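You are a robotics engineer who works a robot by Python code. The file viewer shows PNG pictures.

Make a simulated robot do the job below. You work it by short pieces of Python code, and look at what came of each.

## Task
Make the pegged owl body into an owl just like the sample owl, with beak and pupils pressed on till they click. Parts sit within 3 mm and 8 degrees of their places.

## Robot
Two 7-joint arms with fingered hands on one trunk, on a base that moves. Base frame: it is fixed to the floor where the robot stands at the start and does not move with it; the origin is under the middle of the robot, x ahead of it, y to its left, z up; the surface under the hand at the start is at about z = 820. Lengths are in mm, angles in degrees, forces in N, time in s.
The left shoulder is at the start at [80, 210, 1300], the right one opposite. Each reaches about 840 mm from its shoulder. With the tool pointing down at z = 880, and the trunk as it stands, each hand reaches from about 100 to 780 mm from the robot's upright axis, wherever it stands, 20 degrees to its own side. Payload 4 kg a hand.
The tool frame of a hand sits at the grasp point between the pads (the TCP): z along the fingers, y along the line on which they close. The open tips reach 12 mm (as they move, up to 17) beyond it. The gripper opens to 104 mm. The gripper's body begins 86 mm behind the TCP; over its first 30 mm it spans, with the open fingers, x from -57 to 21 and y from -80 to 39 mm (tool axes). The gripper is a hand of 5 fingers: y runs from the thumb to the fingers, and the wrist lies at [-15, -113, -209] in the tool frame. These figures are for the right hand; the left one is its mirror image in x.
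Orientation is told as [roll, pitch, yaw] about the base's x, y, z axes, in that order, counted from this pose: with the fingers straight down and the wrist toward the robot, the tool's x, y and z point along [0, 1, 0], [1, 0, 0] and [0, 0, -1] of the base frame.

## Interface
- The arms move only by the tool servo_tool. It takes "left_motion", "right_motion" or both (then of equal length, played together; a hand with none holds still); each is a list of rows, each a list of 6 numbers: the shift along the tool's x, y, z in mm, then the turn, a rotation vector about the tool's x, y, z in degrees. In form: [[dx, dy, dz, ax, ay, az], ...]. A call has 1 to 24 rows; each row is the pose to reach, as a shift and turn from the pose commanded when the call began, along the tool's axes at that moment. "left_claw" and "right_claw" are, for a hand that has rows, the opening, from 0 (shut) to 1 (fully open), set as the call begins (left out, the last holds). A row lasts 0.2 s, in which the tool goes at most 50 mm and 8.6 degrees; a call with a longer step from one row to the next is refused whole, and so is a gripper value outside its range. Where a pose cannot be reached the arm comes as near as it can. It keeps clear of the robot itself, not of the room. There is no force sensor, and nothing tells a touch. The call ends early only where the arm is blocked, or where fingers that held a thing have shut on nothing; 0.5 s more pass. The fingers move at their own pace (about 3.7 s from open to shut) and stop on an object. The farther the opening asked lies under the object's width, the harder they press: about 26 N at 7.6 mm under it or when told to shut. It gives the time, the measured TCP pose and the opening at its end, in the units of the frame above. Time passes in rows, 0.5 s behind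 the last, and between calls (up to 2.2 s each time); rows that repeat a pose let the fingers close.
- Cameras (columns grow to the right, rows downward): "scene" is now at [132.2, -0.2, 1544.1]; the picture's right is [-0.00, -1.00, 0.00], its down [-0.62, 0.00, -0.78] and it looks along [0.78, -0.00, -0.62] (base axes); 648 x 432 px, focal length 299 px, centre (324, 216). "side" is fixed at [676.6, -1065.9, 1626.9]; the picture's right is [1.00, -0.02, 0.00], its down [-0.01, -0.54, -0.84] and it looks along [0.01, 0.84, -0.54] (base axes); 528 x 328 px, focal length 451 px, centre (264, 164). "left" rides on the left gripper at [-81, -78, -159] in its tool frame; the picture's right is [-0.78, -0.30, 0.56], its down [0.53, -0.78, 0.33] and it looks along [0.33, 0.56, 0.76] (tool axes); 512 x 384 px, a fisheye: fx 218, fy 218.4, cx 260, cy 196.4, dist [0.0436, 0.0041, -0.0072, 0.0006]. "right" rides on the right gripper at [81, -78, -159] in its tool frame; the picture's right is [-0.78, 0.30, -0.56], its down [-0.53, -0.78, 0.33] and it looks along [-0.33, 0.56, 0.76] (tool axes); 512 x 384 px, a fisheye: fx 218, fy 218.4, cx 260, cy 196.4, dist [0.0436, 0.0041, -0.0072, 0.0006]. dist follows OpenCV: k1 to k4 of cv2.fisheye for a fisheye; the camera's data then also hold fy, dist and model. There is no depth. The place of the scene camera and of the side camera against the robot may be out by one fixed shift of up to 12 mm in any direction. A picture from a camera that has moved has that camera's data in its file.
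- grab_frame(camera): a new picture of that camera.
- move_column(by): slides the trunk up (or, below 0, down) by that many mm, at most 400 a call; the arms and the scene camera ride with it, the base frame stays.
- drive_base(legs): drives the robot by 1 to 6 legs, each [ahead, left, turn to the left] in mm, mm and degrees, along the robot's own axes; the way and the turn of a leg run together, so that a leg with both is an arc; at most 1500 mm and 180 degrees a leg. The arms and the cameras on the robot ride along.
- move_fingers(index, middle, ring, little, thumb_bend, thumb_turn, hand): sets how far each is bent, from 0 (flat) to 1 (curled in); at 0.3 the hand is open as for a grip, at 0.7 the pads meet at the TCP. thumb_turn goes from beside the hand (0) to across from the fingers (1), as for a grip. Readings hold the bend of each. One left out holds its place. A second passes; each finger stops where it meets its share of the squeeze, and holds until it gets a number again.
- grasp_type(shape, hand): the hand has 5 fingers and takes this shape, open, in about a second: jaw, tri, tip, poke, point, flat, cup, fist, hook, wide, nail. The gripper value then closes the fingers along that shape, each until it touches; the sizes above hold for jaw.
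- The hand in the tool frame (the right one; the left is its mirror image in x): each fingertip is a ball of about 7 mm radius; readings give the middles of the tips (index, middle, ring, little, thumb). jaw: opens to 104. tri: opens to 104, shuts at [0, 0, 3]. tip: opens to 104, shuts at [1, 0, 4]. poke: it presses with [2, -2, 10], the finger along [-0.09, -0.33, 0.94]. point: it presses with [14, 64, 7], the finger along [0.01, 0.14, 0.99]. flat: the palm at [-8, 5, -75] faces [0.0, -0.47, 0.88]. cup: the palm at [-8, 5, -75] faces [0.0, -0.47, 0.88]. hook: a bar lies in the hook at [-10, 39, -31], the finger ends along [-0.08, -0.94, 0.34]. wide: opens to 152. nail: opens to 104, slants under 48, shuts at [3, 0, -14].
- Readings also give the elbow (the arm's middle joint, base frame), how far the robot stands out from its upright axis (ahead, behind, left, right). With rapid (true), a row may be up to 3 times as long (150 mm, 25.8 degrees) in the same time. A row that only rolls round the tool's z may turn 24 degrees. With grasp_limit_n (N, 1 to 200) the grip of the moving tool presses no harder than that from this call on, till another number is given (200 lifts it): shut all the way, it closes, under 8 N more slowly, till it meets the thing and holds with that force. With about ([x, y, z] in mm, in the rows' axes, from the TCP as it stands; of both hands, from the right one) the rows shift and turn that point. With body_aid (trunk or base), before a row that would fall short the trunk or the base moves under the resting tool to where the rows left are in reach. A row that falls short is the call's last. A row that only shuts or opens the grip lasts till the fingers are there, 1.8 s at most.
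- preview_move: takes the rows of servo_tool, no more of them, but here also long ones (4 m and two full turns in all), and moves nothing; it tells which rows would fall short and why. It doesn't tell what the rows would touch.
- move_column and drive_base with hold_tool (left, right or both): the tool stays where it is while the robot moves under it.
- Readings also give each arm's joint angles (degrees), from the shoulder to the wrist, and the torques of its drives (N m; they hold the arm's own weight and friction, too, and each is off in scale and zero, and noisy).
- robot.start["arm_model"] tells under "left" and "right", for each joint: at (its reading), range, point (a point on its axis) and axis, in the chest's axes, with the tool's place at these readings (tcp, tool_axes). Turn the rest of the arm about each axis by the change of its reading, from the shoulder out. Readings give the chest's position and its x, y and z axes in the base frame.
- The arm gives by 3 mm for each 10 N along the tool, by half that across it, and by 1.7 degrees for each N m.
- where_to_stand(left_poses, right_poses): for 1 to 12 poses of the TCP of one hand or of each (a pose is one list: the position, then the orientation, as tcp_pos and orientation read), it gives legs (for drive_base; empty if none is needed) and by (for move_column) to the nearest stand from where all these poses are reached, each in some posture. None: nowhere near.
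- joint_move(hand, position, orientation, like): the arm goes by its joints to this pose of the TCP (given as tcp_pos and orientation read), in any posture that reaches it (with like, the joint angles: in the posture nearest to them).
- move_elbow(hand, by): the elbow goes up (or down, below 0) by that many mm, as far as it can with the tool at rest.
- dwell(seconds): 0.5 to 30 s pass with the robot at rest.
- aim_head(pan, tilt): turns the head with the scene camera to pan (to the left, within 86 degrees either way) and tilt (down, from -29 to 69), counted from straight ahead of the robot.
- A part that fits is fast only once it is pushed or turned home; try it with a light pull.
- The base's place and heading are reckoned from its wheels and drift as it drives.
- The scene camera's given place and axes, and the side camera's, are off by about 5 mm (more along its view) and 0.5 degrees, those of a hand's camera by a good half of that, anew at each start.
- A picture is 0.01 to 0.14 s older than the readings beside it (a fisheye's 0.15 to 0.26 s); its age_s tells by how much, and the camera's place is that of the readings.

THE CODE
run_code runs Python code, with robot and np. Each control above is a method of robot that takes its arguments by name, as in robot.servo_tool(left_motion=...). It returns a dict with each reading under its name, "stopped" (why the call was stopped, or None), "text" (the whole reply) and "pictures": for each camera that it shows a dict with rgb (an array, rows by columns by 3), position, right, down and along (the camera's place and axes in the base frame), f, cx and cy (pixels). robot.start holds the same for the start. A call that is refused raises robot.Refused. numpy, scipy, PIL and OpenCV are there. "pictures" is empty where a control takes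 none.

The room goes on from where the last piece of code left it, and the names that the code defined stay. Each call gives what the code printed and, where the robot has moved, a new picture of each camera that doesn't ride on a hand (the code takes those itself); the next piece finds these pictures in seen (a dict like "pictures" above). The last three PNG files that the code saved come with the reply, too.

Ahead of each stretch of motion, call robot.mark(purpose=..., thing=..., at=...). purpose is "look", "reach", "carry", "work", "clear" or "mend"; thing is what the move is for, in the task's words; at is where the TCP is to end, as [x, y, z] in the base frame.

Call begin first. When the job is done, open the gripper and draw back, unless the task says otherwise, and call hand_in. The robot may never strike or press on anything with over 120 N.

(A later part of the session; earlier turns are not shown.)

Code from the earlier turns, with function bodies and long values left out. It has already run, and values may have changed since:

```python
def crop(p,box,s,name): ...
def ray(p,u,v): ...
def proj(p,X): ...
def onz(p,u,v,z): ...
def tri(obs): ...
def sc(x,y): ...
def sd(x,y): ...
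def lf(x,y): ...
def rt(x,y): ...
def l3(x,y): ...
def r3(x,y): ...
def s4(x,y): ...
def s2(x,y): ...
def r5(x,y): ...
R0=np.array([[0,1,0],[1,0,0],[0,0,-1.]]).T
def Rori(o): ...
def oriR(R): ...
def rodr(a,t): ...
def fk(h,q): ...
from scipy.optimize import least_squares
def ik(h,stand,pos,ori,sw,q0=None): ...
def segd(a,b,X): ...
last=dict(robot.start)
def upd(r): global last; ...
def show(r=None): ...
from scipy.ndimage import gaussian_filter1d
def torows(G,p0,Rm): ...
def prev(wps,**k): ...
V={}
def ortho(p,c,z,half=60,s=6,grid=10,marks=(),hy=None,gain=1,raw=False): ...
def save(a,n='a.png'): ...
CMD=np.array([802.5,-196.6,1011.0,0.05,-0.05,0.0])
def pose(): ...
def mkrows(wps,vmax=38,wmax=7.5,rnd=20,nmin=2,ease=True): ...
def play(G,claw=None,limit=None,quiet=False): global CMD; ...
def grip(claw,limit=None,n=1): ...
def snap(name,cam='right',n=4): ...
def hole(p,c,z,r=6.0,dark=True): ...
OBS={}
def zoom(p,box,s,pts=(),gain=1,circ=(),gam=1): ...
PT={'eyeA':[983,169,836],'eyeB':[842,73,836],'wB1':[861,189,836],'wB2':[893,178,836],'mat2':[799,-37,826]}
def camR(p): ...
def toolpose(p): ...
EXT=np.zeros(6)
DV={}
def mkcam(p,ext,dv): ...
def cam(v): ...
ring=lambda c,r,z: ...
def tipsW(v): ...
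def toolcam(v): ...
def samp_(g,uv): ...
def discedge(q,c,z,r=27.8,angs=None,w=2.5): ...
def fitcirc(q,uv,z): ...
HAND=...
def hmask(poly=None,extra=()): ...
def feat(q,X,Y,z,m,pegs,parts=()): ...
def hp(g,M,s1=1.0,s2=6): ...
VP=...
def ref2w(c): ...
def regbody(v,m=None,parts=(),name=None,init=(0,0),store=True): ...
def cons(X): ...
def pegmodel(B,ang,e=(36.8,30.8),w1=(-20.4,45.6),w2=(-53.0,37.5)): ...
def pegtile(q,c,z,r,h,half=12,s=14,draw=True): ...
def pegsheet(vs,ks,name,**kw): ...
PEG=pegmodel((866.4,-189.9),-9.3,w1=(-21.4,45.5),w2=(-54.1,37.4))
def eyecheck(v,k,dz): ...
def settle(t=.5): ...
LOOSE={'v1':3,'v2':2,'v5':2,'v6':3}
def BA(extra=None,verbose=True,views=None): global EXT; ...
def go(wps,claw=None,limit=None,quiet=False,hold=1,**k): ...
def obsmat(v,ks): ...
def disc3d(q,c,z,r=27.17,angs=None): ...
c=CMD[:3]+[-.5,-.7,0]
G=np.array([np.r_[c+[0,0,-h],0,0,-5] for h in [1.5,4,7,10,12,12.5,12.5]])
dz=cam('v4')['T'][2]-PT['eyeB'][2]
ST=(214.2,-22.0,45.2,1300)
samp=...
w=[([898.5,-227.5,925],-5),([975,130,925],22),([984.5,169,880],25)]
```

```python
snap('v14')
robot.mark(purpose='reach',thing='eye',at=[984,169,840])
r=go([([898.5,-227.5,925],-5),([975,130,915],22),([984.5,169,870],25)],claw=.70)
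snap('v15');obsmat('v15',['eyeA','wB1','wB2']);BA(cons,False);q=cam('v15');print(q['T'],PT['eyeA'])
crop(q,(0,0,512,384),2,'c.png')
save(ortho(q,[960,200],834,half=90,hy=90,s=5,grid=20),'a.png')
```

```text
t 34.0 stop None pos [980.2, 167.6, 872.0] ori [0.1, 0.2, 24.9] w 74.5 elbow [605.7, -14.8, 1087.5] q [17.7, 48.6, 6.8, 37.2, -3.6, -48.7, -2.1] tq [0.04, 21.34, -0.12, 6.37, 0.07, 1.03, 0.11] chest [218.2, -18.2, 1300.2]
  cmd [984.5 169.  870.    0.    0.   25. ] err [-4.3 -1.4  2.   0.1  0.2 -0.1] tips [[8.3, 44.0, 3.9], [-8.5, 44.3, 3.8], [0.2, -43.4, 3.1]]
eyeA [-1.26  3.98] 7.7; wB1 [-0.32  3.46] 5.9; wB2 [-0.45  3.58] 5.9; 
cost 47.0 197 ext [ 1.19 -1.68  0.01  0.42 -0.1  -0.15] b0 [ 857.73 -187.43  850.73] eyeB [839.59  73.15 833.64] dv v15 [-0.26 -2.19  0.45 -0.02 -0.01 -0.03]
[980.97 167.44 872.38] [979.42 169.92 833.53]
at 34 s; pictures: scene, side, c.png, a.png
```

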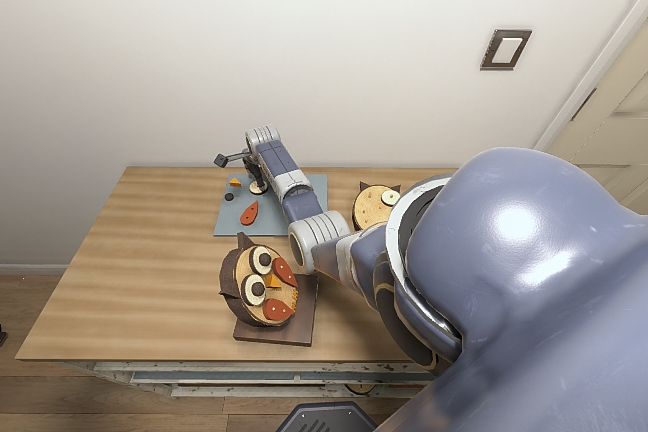

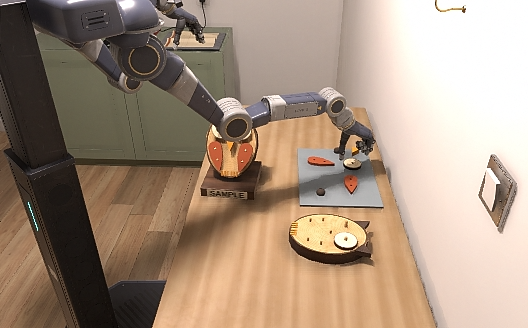

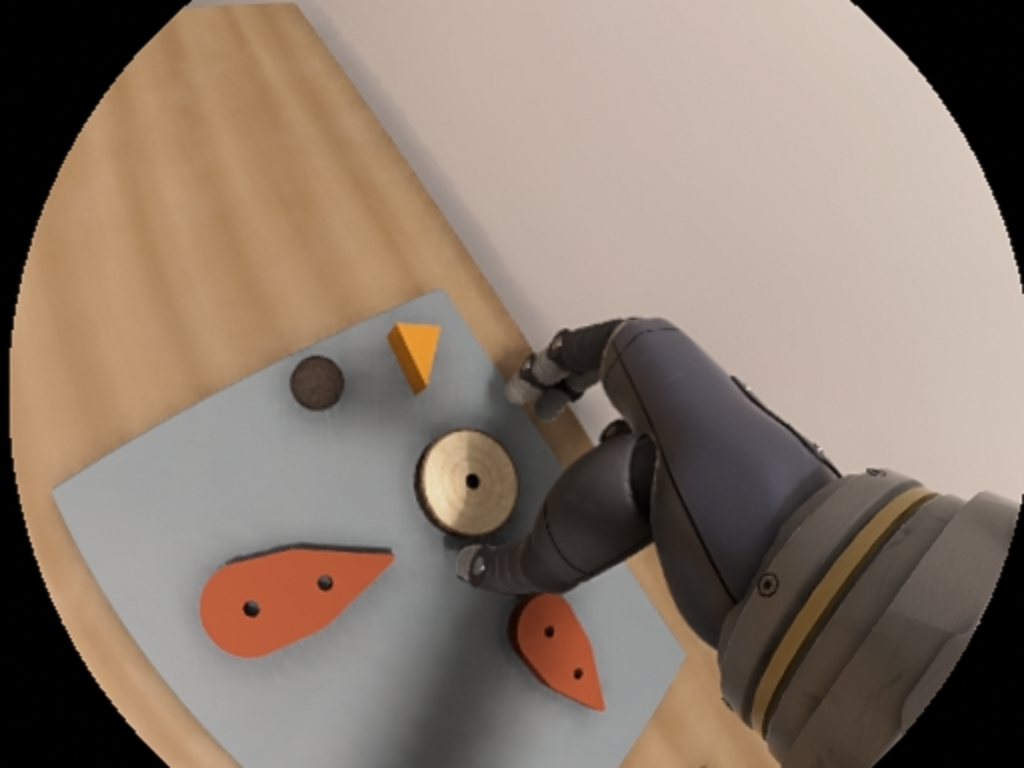

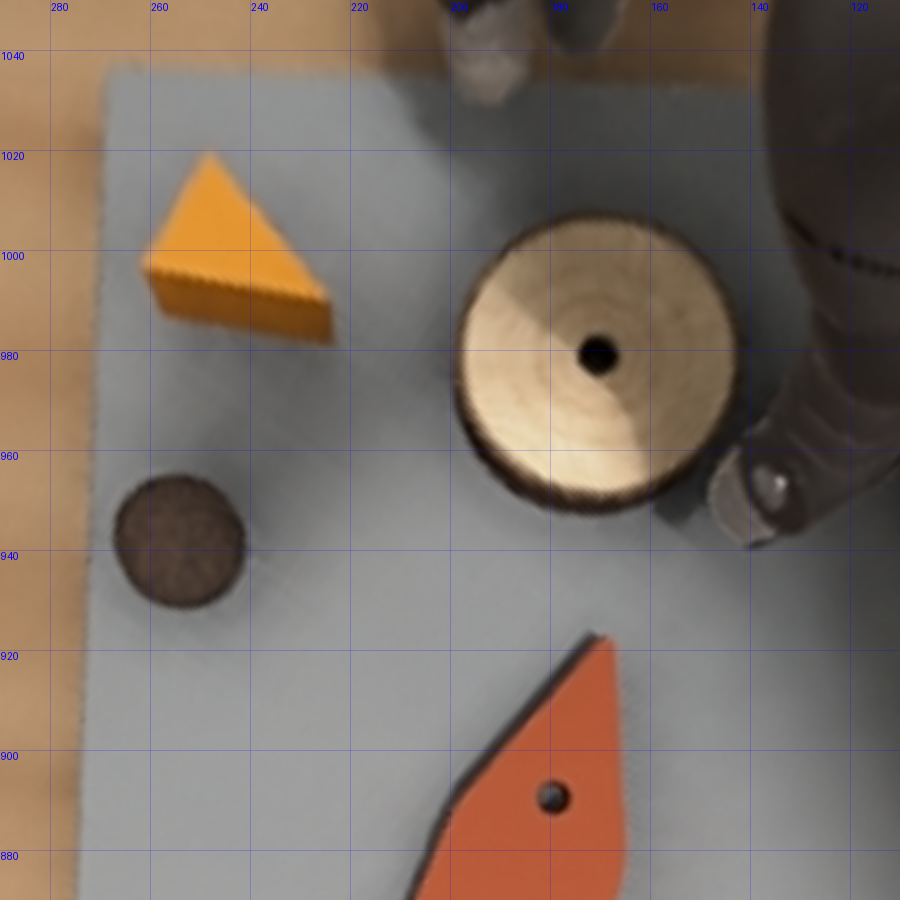

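```python
LOOSE['v15']=2
c,uv,d=hole(cam('v15'),PT['wA1'],834);OBS[('v15','wA1')]=uv;c,uv,d=hole(cam('v15'),PT['wA2'],834);OBS[('v15','wA2')]=uv
def holering(q,c,z,r):   # centre of a hole from its rim (dark inside, bright outside)
    g=q['rgb'].astype(float);g=g[...,0]-.5*g[...,2];c=np.array(c[:2])
    for it in range(3):
        out=[]
        for t in np.radians(np.arange(0,360,12)):
            rr=r+np.arange(-1.6,1.61,.05);X=np.stack([c[0]+rr*np.cos(t),c[1]+rr*np.sin(t),np.full_like(rr,z)],1);uv=proj(q,X)
            out.append(uv[np.gradient(gaussian_filter1d(samp_(g,uv),4)).argmax()])
        x=fitcirc(q,np.array(out),z)[0];c=x[:2]
    return c,proj(q,[*c,z]),2*x[2]
for k in ['wB1','wB2']:
    c,uv,d=holering(cam('v15'),hole(cam('v15'),PT[k],834)[0],834,3.2);print(k,uv-OBS[('v15',k)],d);OBS[('v15',k)]=uv
BA(cons,False)
def intool(v,X): q=cam(v);return q['R'].T@(X-q['T'])
o=intool('v4',PT['eyeB']);q=cam('v15');X=np.r_[hole(q,PT['eyeA'],PT['eyeA'][2])[0],PT['eyeA'][2]];d=X-(q['T']+Rori([0,0,25])@o);print(o,d,q['T'])
t=CMD[:3]+d+[0,0,.3]
r=go([(t+[0,0,15],25),(t,25)],vmax=12,rnd=5)
snap('v16');obsmat('v16',['eyeA']);q=cam('v16')
for k in ['wB1','wB2']: OBS[('v16',k)]=holering(q,hole(q,PT[k],834)[0],834,3.2)[1]
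BA(cons,False);print(intool('v16',PT['eyeA']),intool('v4',PT['eyeB']),cam('v16')['T'])
save(zoom(cam('v16'),(130,130,330,330),5,gam=.8),'a.png')
```

```text
wB1 [ 0.29 -0.53] 6.623579973549797
wB2 [-0.05 -0.65] 6.610551446539837
cost 43.6 201 ext [ 0.97 -0.93  0.01  0.36 -0.17 -0.02] b0 [ 858.58 -188.1   850.7 ] eyeB [840.79  72.44 833.66] dv v15 [ 0.04 -2.75  1.58 -0.15  0.01 -0.04]
[ 1.66 -1.18  6.87] [  1.73   1.07 -33.07] [981.27 166.88 873.5 ]
t 35.3 stop None pos [985.2, 170.5, 839.3] ori [0.1, -0.2, 25.0] w 73.6 elbow [615.1, -8.3, 1093.9] q [18.3, 50.8, 6.6, 26.8, -4.0, -40.2, -1.7] tq [1.03, 19.85, -0.15, 4.59, -0.17, 0.62, 0.07] chest [216.6, -18.9, 1299.5]
  cmd [986.23 170.07 837.23   0.     0.    25.  ] err [-1.03  0.43  2.07  0.1  -0.2  -0.  ] tips [[8.3, 44.0, 3.9], [-9.1, 43.2, 3.7], [0.2, -43.4, 3.1]]
eyeA [0.7  0.25] 8.2; 
cost 45.9 210 ext [ 0.8  -1.04  0.02  0.35 -0.15 -0.02] b0 [ 858.49 -188.2   850.73] eyeB [840.68  72.29 833.78] dv v16 [-0.35 -0.48 -0.53  0.    0.   -0.  ]
[-0.2  -5.19  5.93] [ 1.57 -1.32  6.77] [985.69 171.08 839.64]
at 35 s; pictures: scene, side, a.png
```

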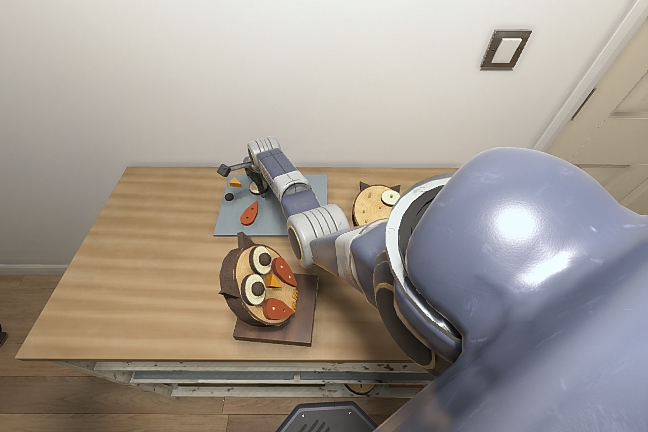

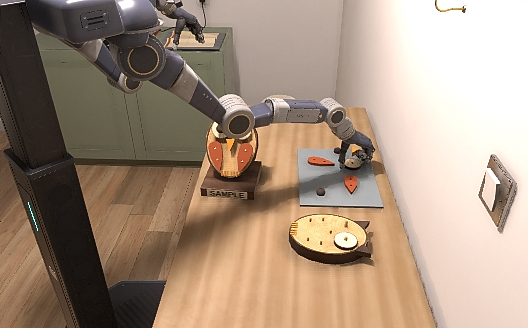

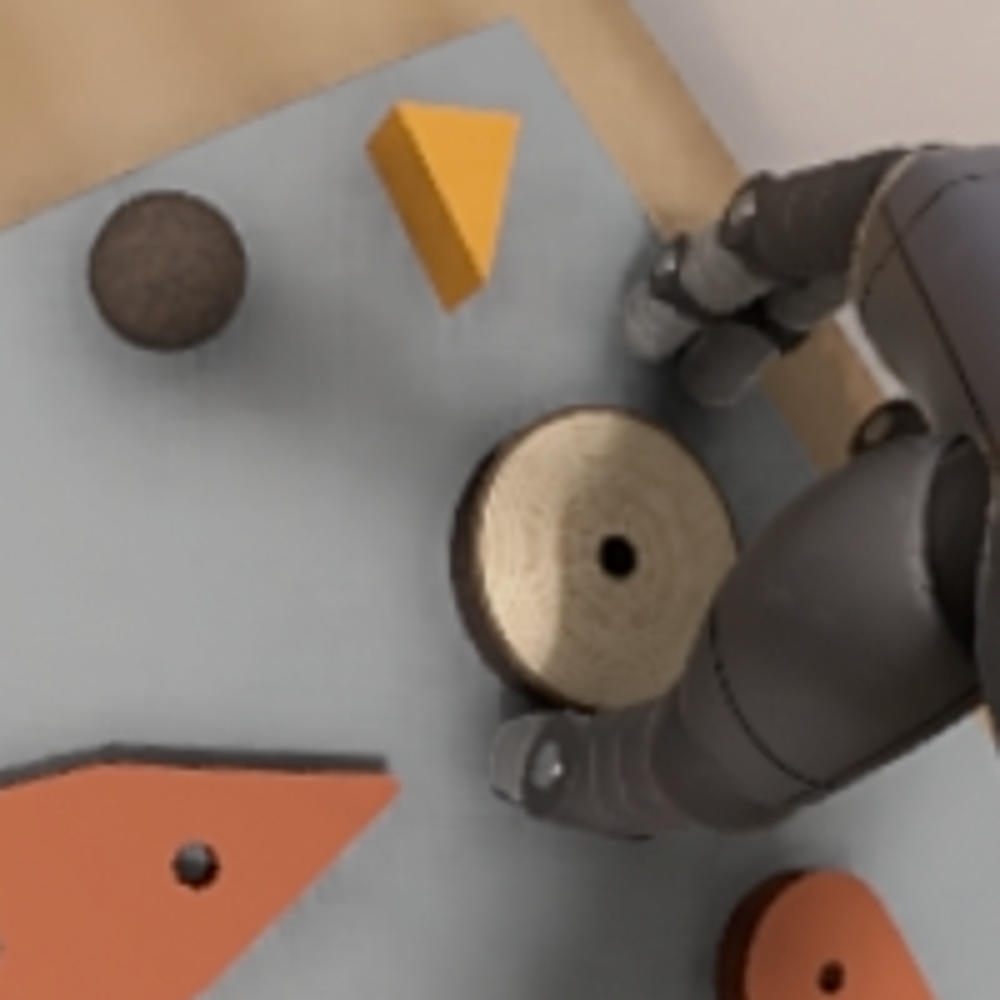

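```python
r=play(np.array([[983.4,167.0,839.3,0,0,25]]*5),claw=0,limit=12)
snap('v17');q=cam('v17')
for k in ['wB1','wB2']: OBS[('v17',k)]=holering(q,hole(q,PT[k],834)[0],834,3.2)[1]
obsmat('v17',['wA1']);BA(cons,False);q=cam('v17');X=np.r_[hole(q,PT['eyeA'],PT['eyeA'][2])[0],PT['eyeA'][2]];print(X-PT['eyeA'],intool('v17',X),intool('v4',PT['eyeB']))
save(np.hstack([zoom(cam(v),(200,170,310,300),7,gam=.7) for v in ('v4','v17')]),'a.png')
```

```text
t 36.7 stop None pos [982.9, 167.5, 840.2] ori [0.1, -0.1, 25.0] w 54.6 elbow [609.8, -15.7, 1090.4] q [18.2, 49.4, 6.7, 29.5, -3.8, -41.5, -2.0] tq [0.42, 18.86, -0.03, 4.67, 0.05, 0.2, 0.05] chest [217.7, -20.0, 1300.4]
  cmd [983.4 167.  839.3   0.    0.   25. ] err [-0.5  0.5  0.9  0.1 -0.1  0. ] tips [[8.0, 32.4, 4.7], [-9.1, 34.5, 3.3], [-0.1, -36.4, 3.5]]
wA1 [0.26 0.39] 6.1; 
cost 48.5 219 ext [ 0.67 -0.8   0.01  0.36 -0.16 -0.01] b0 [ 858.64 -188.38  850.74] eyeB [840.93  72.13 833.74] dv v17 [-0.69 -0.12  0.56  0.    0.    0.03]
[1.77 1.12 0.  ] [1.57 0.52 6.12] [ 1.4  -1.13  6.83]
at 37 s; pictures: scene, side, a.png
```

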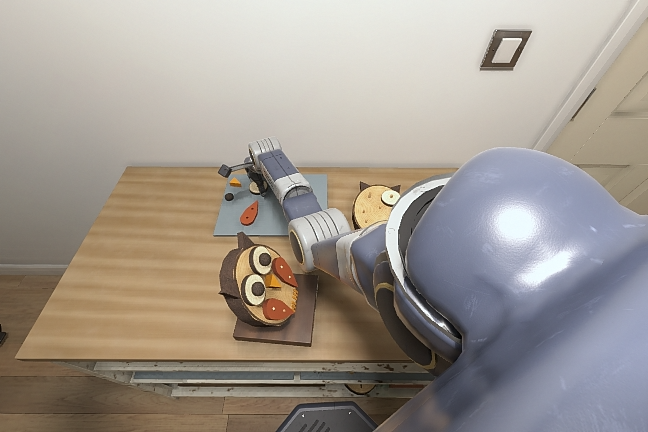

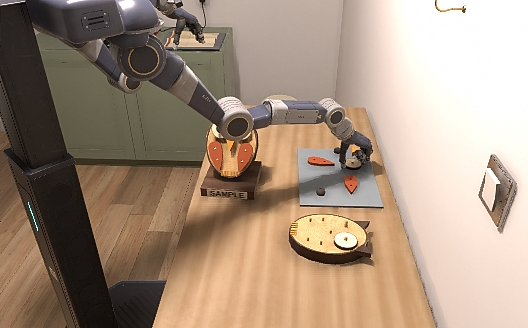

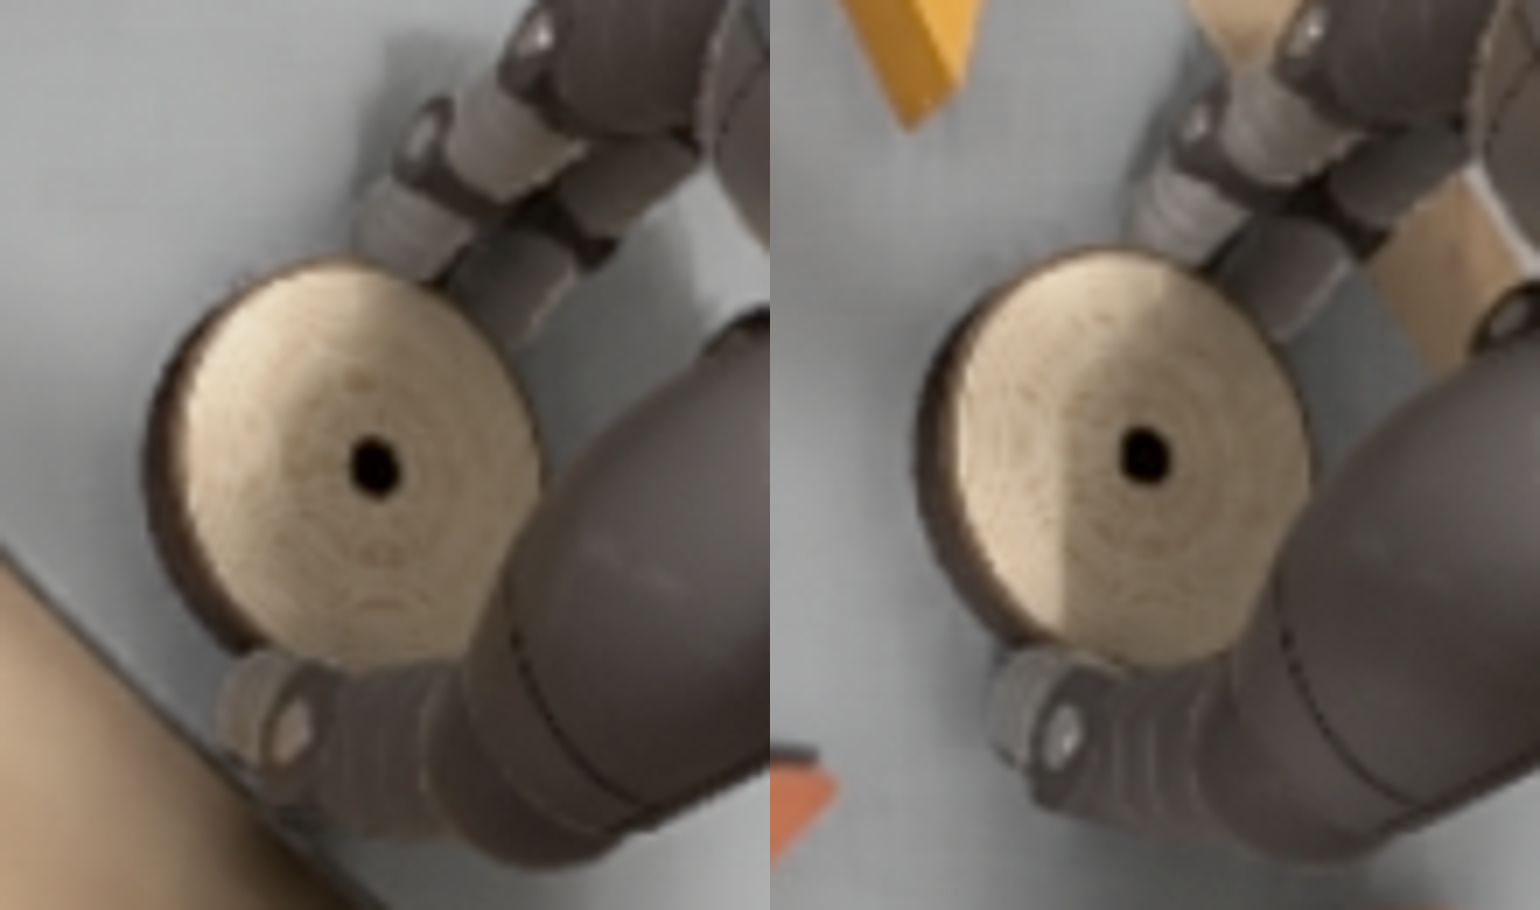

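```python
robot.mark(purpose='carry',thing='eye',at=[907,-165,867])
c=CMD[:3].copy()
r=play(np.array([np.r_[c+[0,0,h],0,0,25] for h in [.3,.6,1,3,8,16,24,30,32]]))
snap('v18');print(disc3d(toolcam('v18'),[0,1],-6.7),disc3d(toolcam('v17'),[0,1],-6.7),disc3d(toolcam('v5'),[-1,1],-6.7))
save(np.hstack([zoom(cam(v),(200,170,310,300),7,gam=.7) for v in ('v17','v18')]),'a.png')
```

```text
t 38.8 stop None pos [980.5, 166.4, 870.9] ori [0.1, 0.2, 25.0] w 49.7 elbow [606.8, -14.7, 1085.7] q [17.8, 48.2, 6.7, 37.6, -3.5, -48.6, -2.2] tq [0.64, 21.7, -0.16, 5.93, 0.13, 0.94, 0.05] chest [218.0, -20.0, 1300.4]
  cmd [983.4 167.  871.3   0.    0.   25. ] err [-2.9 -0.6 -0.4  0.1  0.2  0. ] tips [[8.0, 32.4, 4.7], [-9.3, 32.0, 4.7], [-0.1, -33.3, 3.6]]
(array([-2.85,  5.62, -0.68]), array([ 0.64, -2.13]), np.float64(0.12526978464206096)) (array([-0.11,  2.25, -4.92]), array([ 0.5 , -0.48]), np.float64(0.15061039424882416)) (array([ 0.52,  0.27, -9.1 ]), array([-0.46,  2.19]), np.float64(0.15687362468762167))
at 39 s; pictures: scene, side, a.png
```

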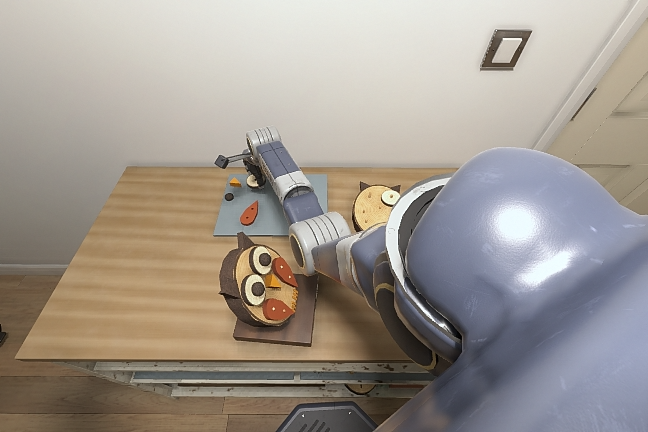

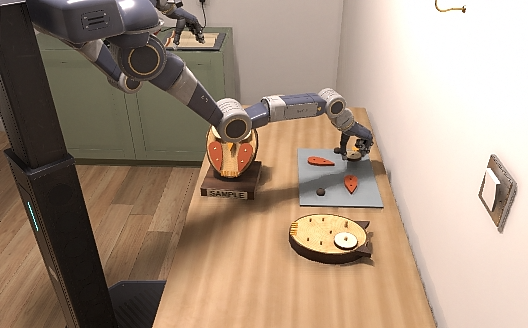

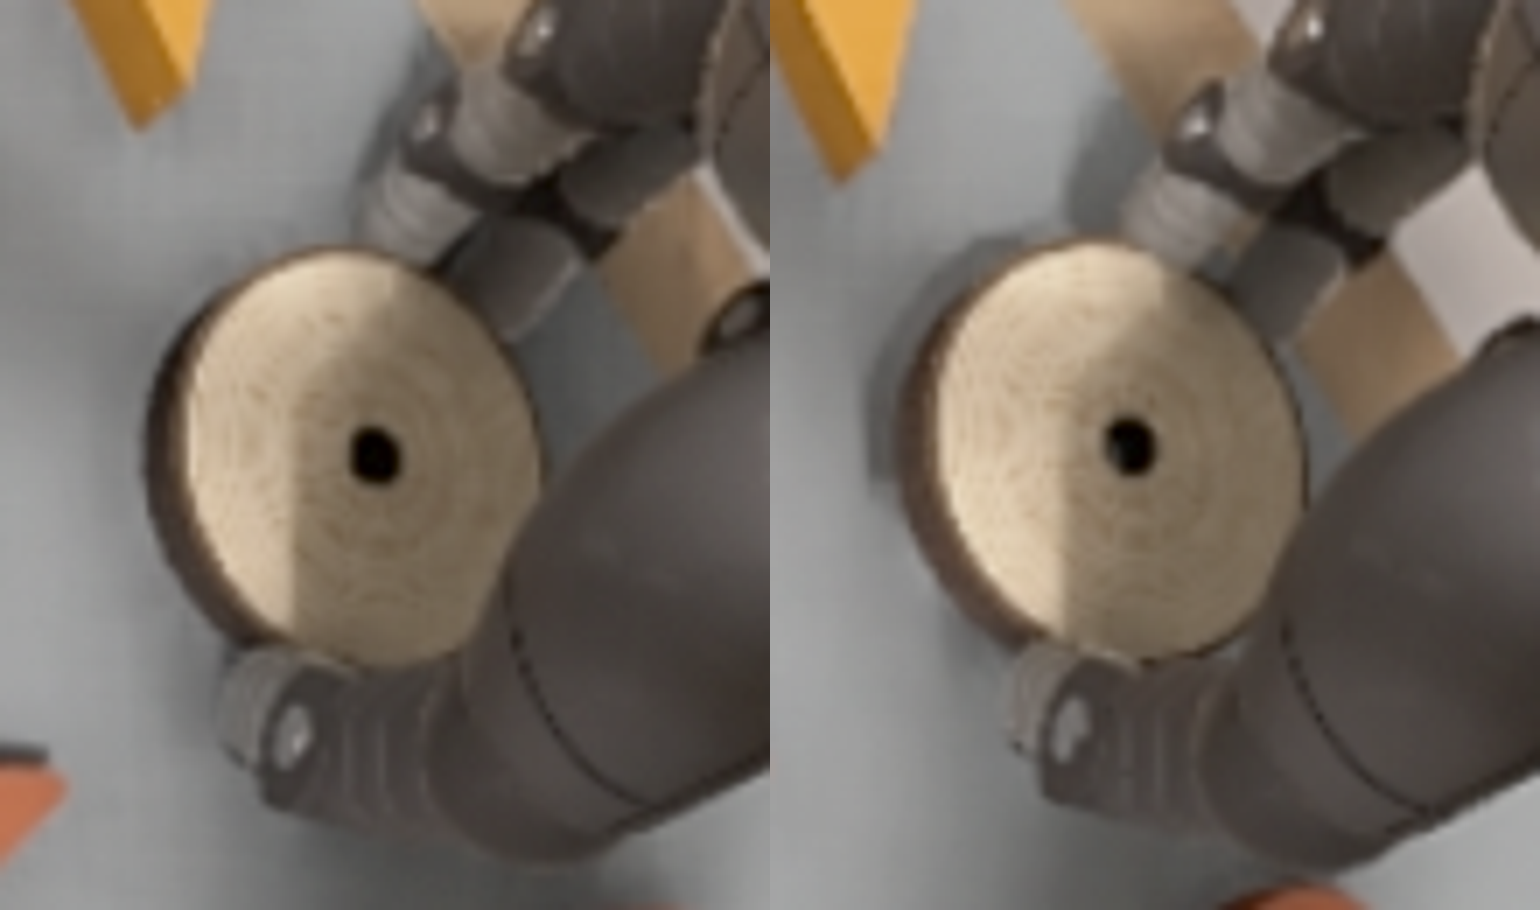

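```python
settle();snap('v19');print(last['right_fingertips'])
def outer(q,c,z,r,angs,sign,w=2.5):
    g=np.log(q['rgb'].astype(float)@[.3,.4,.3]+10);out=[]
    for t in np.radians(angs):
        rr=r+np.arange(-w,w+.01,.05);X=np.stack([c[0]+rr*np.cos(t),c[1]+rr*np.sin(t),np.full_like(rr,z)],1);uv=proj(q,X)
        d=sign*np.gradient(gaussian_filter1d(samp_(g,uv),6));i=d.argmax()
        if 4<i<len(rr)-4: out.append(uv[i])
    return np.array(out)
ims=[]
for v in ['v4','v17','v18','v19']:
    t=toolcam(v);c=hole(t,[0,2],-6.5)[0];print(v,c,holering(t,c,-6.5,4)[::2])
    ims.append(ortho(t,c,-6.5,half=45,s=6,grid=0,marks=[(*c,29)],gain=1.3))
save(np.vstack([np.hstack(ims[:2]),np.hstack(ims[2:])]),'a.png')
s=snap('sd','side',n=6);s2=snap('sc','scene',n=6);save(np.hstack([zoom(s,(330,130,380,180),14),zoom(s2,(228,155,278,205),14)]),'b.png')
```

```text
settled 39.3 err [-2.9 -0.7 -0.7  0.1  0.2  0. ] w 49.7 tq [0.44, 22.5, -0.16, 6.09, 0.06, 1.0, 0.07]
[[8.0, 32.4, 4.7], [-9.3, 32.0, 4.7], [-24.8, -3.1, -64.8], [-37.0, -4.7, -71.5], [-0.1, -33.3, 3.6]]
v4 [-0.72  0.88] (array([-0.65,  1.01]), np.float64(8.151298082719203))
v17 [0.7  1.38] (array([0.75, 1.56]), np.float64(7.992467141119396))
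v18 [0.99 3.83] (array([0.77, 3.98]), np.float64(8.01820615375594))
v19 [0.99 3.82] (array([0.76, 3.96]), np.float64(8.07083986036921))
at 39 s; pictures: scene, side, a.png, b.png
```

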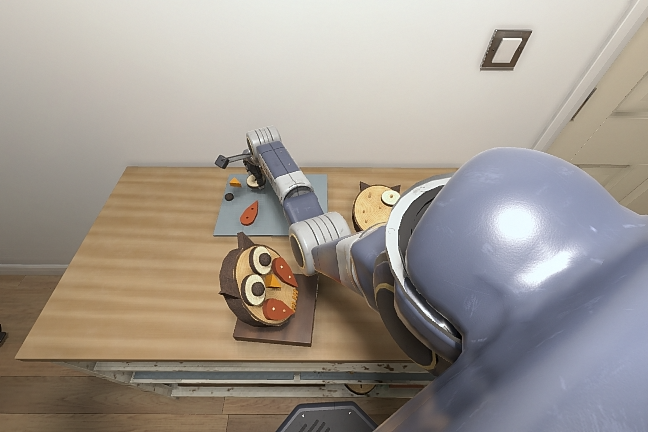

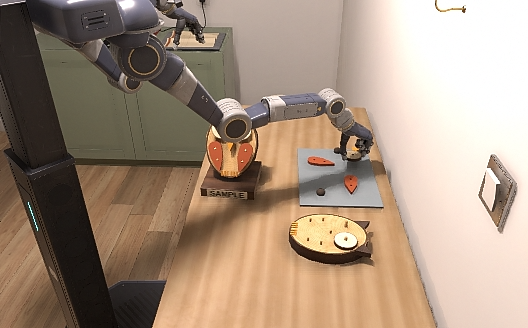

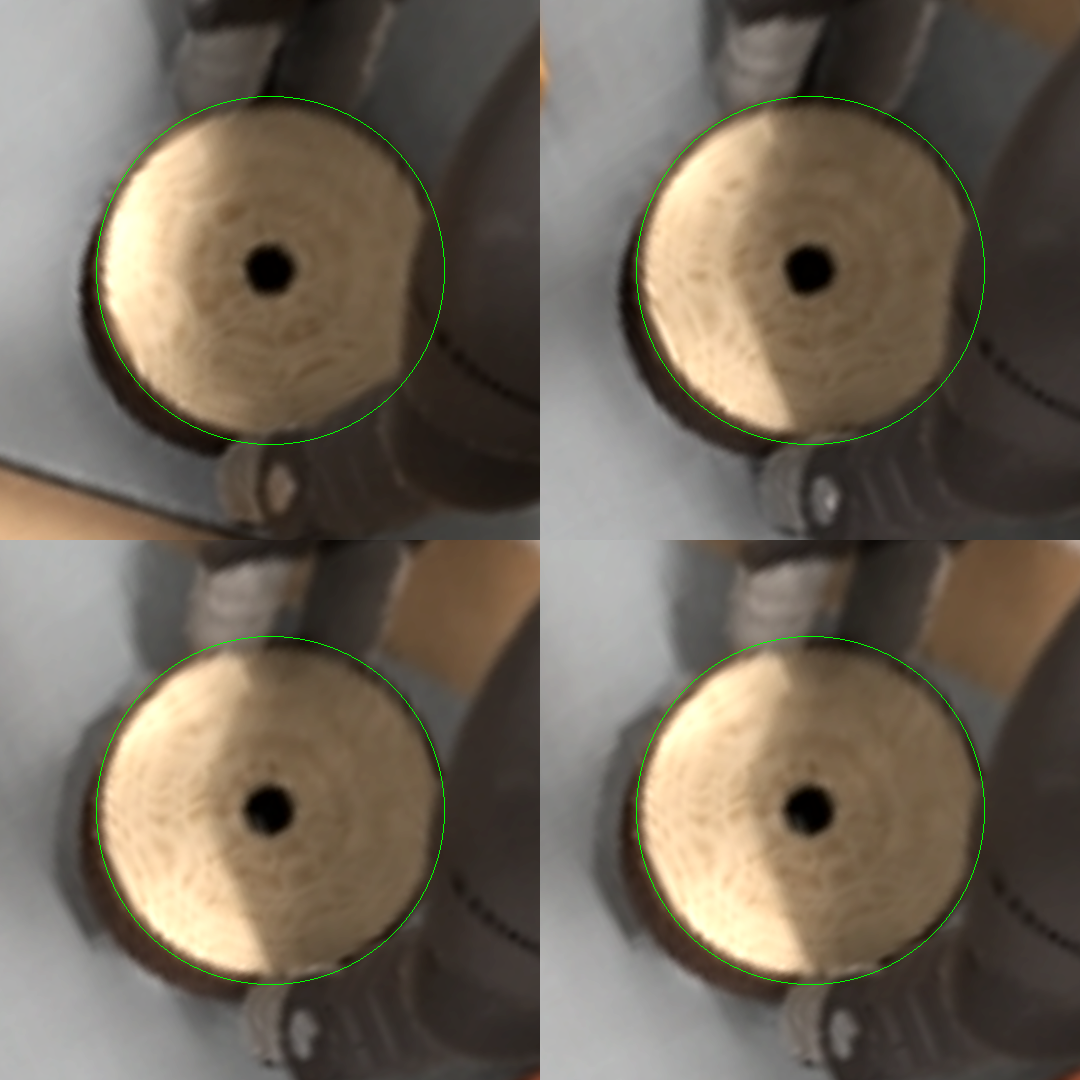

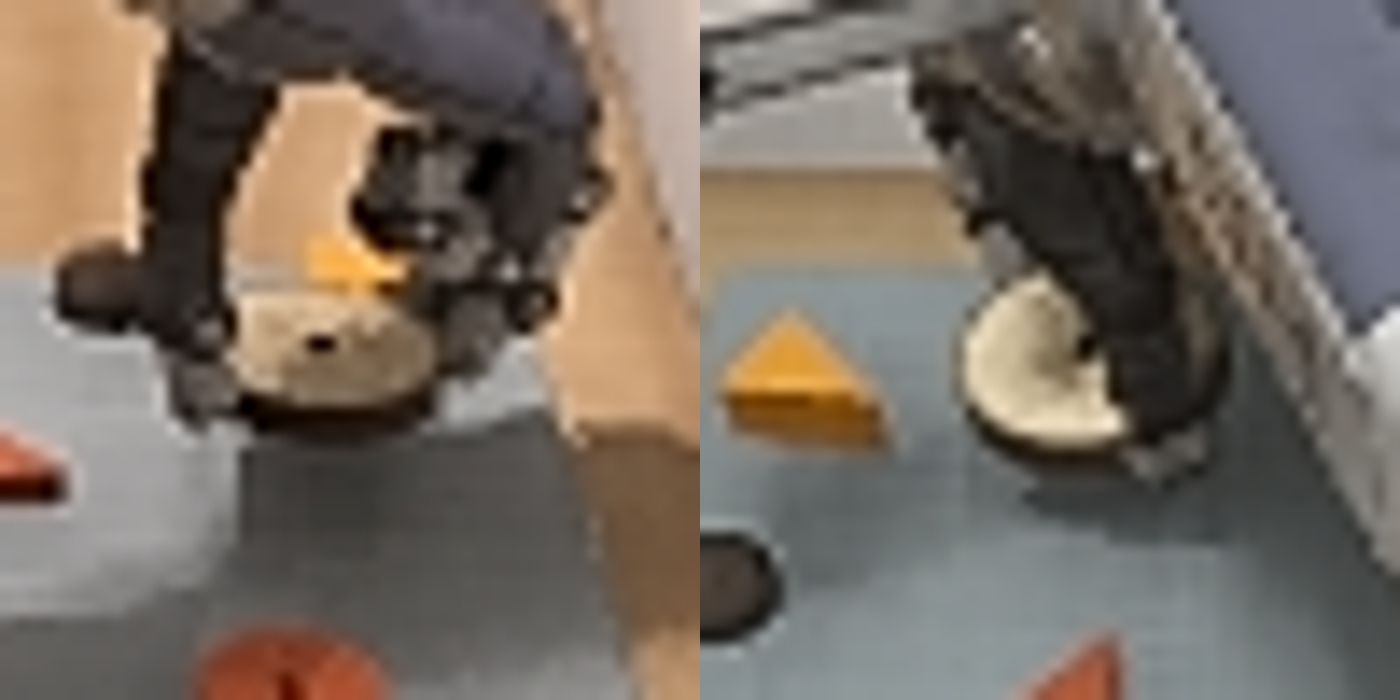

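```python
vis=np.arange(-75,150,4)
pg=ref2w(PEG['EL']);t=pg[:2]-(Rori([0,0,-5])@R0.T@[.85,3.9,0])[:2]+[1.8,.5];print(pg,t)
r=go([([975,140,905],22),([*t,918],-5),([*t,893],-5)],rnd=12,hold=2)
snap('v20');EYER=[(ref2w(PEG['ER']),32,11)];regbody('v20',parts=EYER,m=hmask(HAND-[3,1]),name='b.png');obsmat('v20',['wA1','wA2']);BA(cons,False)
dz=cam('v17')['T'][2]-PT['eyeA'][2];print(dz);d=eyecheck('v20','EL',dz)
crop(cam('v20'),(0,0,512,384),2,'c.png')
```

```text
[ 906.01 -164.9   850.74] [ 906.62 -168.21]
t 42.2 stop None pos [902.6, -169.3, 890.0] ori [-0.2, 0.0, -5.0] w 49.8 elbow [510.0, -96.4, 1014.0] q [39.7, 21.5, 20.2, 83.1, -1.0, -66.8, -10.8] tq [0.37, 13.71, -0.54, 5.82, 0.13, 1.02, 0.05] chest [216.9, -19.2, 1300.6]
  cmd [ 906.62 -168.21  893.      0.      0.     -5.  ] err [-4.02 -1.09 -3.   -0.2   0.    0.  ] tips [[7.9, 34.0, 3.7], [-9.4, 30.4, 4.0], [0.6, -32.9, 2.7]]
v20 reg [-0.76  1.57  0.29  0.07] ncc 0.936 n 10158
wA1 [-1.54  0.17] 6.1; wA2 [-1.54  0.47] 6.0; 
cost 57.1 240 ext [ 1.41 -0.87 -0.01  0.37 -0.17 -0.03] b0 [ 858.65 -187.73  850.09] eyeB [840.6   72.82 833.77] dv v20 [ 0.54 -1.12  0.5   0.09 -0.03 -0.03]
6.06034333868206
in hand [0.93 5.42] (array([ 0.41,  5.79, 27.36]), np.float64(0.17), 56)
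T [ 903.27 -169.13  891.5 ] [-0.05  0.06 -5.06] eye top centre [ 904.18 -163.4   885.43] peg [ 906.15 -164.15  850.08] move [ 1.97 -0.75]
at 42 s; pictures: scene, side, b.png, c.png
```

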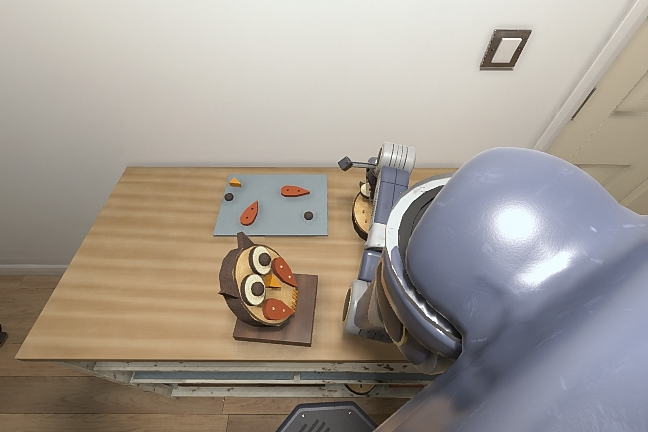

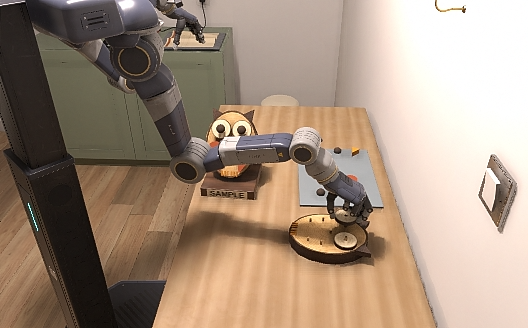

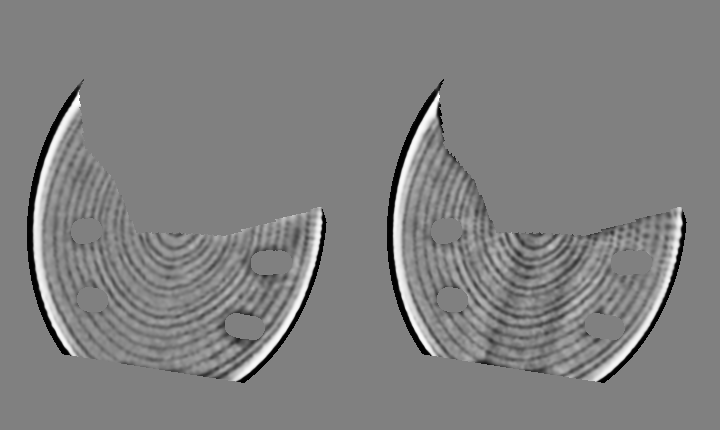

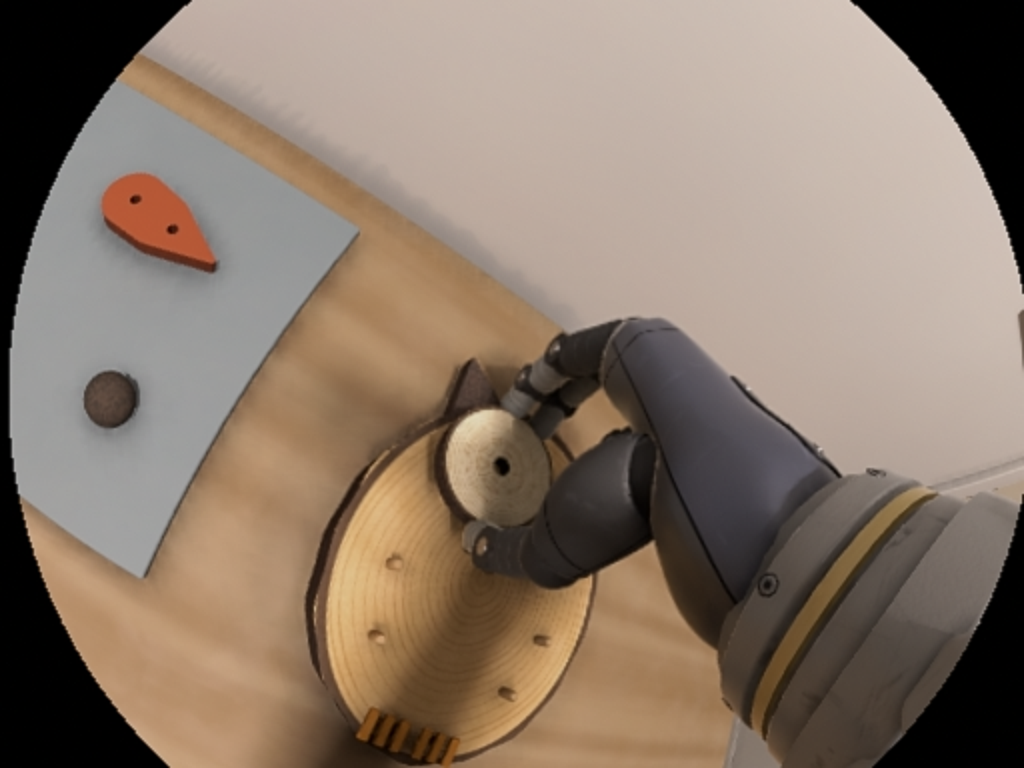

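```python
def solo(v,ks,sxy=5,syaw=2,sz=.8,st=.1):
    ks=[k for k in ks if (v,k) in OBS];X=np.array([PT[k] for k in ks]);U=np.array([OBS[(v,k)] for k in ks])
    def f(d):
        q=mkcam(V[v],EXT,d);return np.r_[d/[sxy,sxy,sz,st,st,syaw],(q['T'][2]-V[v]['tcp'][2])/sz,((proj(q,X)-U)/.12).ravel()]
    s=least_squares(f,DV.get(v,np.zeros(6)));DV[v]=s.x;q=cam(v);print('solo',v,s.x,'cost',round(s.cost,1),len(ks),'T-cmd',q['T']-V[v]['cmd'][:3]);return q
def eyestep(v,k,dz,**kw):
    snap(v);regbody(v,**kw);solo(v,list(VP));return eyecheck(v,k,dz)
solo('v20',list(VP));d=eyecheck('v20','EL',dz)
for v in ['v9','v10','v11','v12','v13']: solo(v,list(VP));eyecheck(v,'ER',cam('v4')['T'][2]-PT['eyeB'][2])
c=CMD[:3]+[d[0],d[1],0]
r=play(np.array([np.r_[c+[0,0,-h],0,0,-5] for h in [.5,2,3,3]]))
KW=dict(parts=EYER,m=hmask(HAND-[3,1]))
d=eyestep('v21','EL',dz,**KW)
```

```text
solo v20 [ 0.6  -1.16  0.15 -0.03  0.03 -0.02] cost 1.3 7 T-cmd [-3.3  -0.97 -1.85]
in hand [0.93 5.42] (array([ 0.41,  5.79, 27.36]), np.float64(0.17), 56)
T [ 903.33 -169.17  891.15] [-0.17  0.1  -5.05] eye top centre [ 904.23 -163.46  885.08] peg [ 906.15 -164.15  850.08] move [ 1.91 -0.69]
solo v9 [-0.03  0.61  0.83  0.01 -0.   -0.08] cost 0.6 7 T-cmd [-0.64 -0.1  -1.98]
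in hand [-0.51  1.4 ] (array([-0.67,  1.82, 27.16]), np.float64(0.16), 56)
T [ 896.75 -226.12  890.02] [ 0.2  -0.11 -4.93] eye top centre [ 896.25 -224.23  883.28] peg [ 896.14 -225.44  850.08] move [-0.11 -1.22]
solo v10 [-0.12 -0.1  -0.35 -0.01  0.   -0.06] cost 0.2 7 T-cmd [-1.88 -0.42  0.65]
in hand [-0.9   1.24] (array([-0.92,  1.68, 27.24]), np.float64(0.14), 57)
T [ 895.31 -227.45  885.15] [ 0.15 -0.17 -4.86] eye top centre [ 894.56 -225.68  878.41] peg [ 896.14 -225.44  850.08] move [1.59 0.24]
solo v11 [ 0.47 -0.43  0.56 -0.    0.   -0.02] cost 0.9 7 T-cmd [-1.84 -0.32 -0.67]
in hand [-0.95  1.54] (array([-1.24,  1.7 , 27.58]), np.float64(0.14), 56)
T [ 897.16 -227.14  883.83] [ 0.18 -0.16 -4.85] eye top centre [ 896.08 -225.32  877.09] peg [ 896.14 -225.44  850.08] move [ 0.06 -0.12]
solo v12 [-0.27 -1.08 -0.08 -0.    0.01  0.14] cost 0.1 7 T-cmd [-2.07 -0.16  0.01]
in hand [-0.5   1.49] (array([-0.97,  1.6 , 27.7 ]), np.float64(0.19), 57)
T [ 896.92 -226.99  879.51] [ 0.09 -0.23 -4.79] eye top centre [ 896.11 -225.31  872.76] peg [ 896.14 -225.44  850.08] move [ 0.03 -0.14]
solo v13 [-0.44 -0.43 -0.52 -0.    0.01 -0.  ] cost 0.3 7 T-cmd [-1.68  0.67 -0.29]
in hand [-1.68  0.94] (array([-0.58,  1.34, 27.59]), np.float64(0.21), 54)
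T [ 896.81 -226.86  866.71] [ 0.09 -0.17 -4.86] eye top centre [ 896.37 -225.47  859.96] peg [ 896.14 -225.44  850.08] move [-0.23  0.03]
t 43.1 stop None pos [907.1, -169.0, 890.0] ori [-0.2, 0.0, -5.0] w 49.0 elbow [510.8, -97.3, 1015.8] q [39.7, 22.0, 20.2, 82.1, -1.1, -66.2, -10.7] tq [0.32, 13.87, -0.51, 5.9, 0.23, 0.98, 0.08] chest [216.9, -19.3, 1300.6]
  cmd [ 908.53 -168.9   890.      0.      0.     -5.  ] err [-1.43 -0.1   0.   -0.2   0.    0.  ] tips [[8.2, 33.0, 3.5], [-8.9, 31.6, 3.6], [-1.7, -33.4, 3.2]]
v21 reg [0.73 1.12 0.17 0.06] ncc 0.931 n 10736
solo v21 [-0.88 -0.47  1.11 -0.02  0.02  0.01] cost 1.2 7 T-cmd [-1.5  -0.04 -0.31]
in hand [0.79 5.02] (array([ 0.51,  5.41, 27.32]), np.float64(0.2), 56)
T [ 907.04 -168.94  889.69] [-0.18  0.05 -5.11] eye top centre [ 908.02 -163.61  883.61] peg [ 906.15 -164.15  850.08] move [-1.87 -0.54]
at 43 s; pictures: scene, side
```

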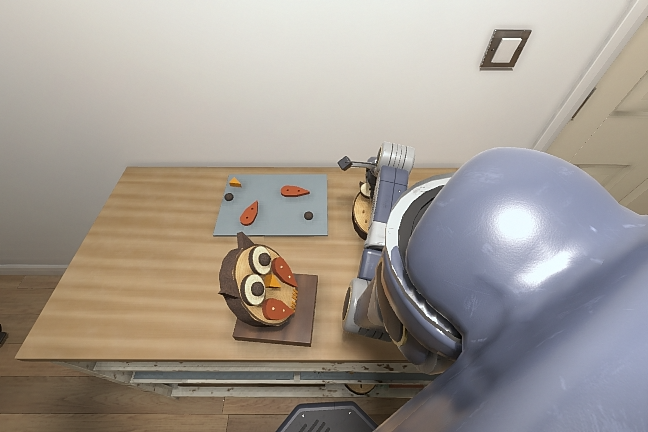

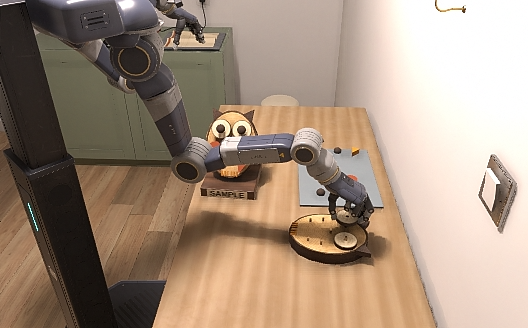

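```python
c=CMD[:3]+[-1.75,-.45,0]
r=play(np.array([np.r_[c+[0,0,-h],0,0,-5] for h in [.5,1.5,3,4.5,6,7,7]]))
d=eyestep('v22','EL',dz,**KW)
save(np.hstack([zoom(cam(v),(200,170,310,300),7,gam=.7) for v in ('v21','v22')]),'a.png')
```

```text
t 44.8 stop None pos [905.5, -169.9, 883.6] ori [-0.2, -0.1, -5.1] w 49.3 elbow [510.7, -100.3, 1015.4] q [39.7, 21.3, 20.3, 81.7, -0.9, -65.1, -10.8] tq [-0.26, 11.59, -0.52, 5.13, 0.3, 0.34, 0.08] chest [216.9, -19.3, 1300.6]
  cmd [ 906.78 -169.35  883.      0.      0.     -5.  ] err [-1.28 -0.55  0.6  -0.2  -0.1  -0.1 ] tips [[7.8, 33.6, 3.7], [-8.9, 31.6, 3.6], [-0.2, -32.4, 2.9]]
v22 reg [-1.27 -0.46  0.59  0.18] ncc 0.932 n 10199
solo v22 [ 1.09  0.62  0.33 -0.01  0.01 -0.06] cost 0.3 7 T-cmd [-1.62 -0.14  0.24]
in hand [0.96 4.73] (array([ 1.  ,  5.07, 27.03]), np.float64(0.18), 55)
T [ 905.16 -169.49  883.24] [-0.15  0.   -5.08] eye top centre [ 906.6  -164.54  877.17] peg [ 906.15 -164.15  850.08] move [-0.46  0.39]
at 45 s; pictures: scene, side, a.png
```

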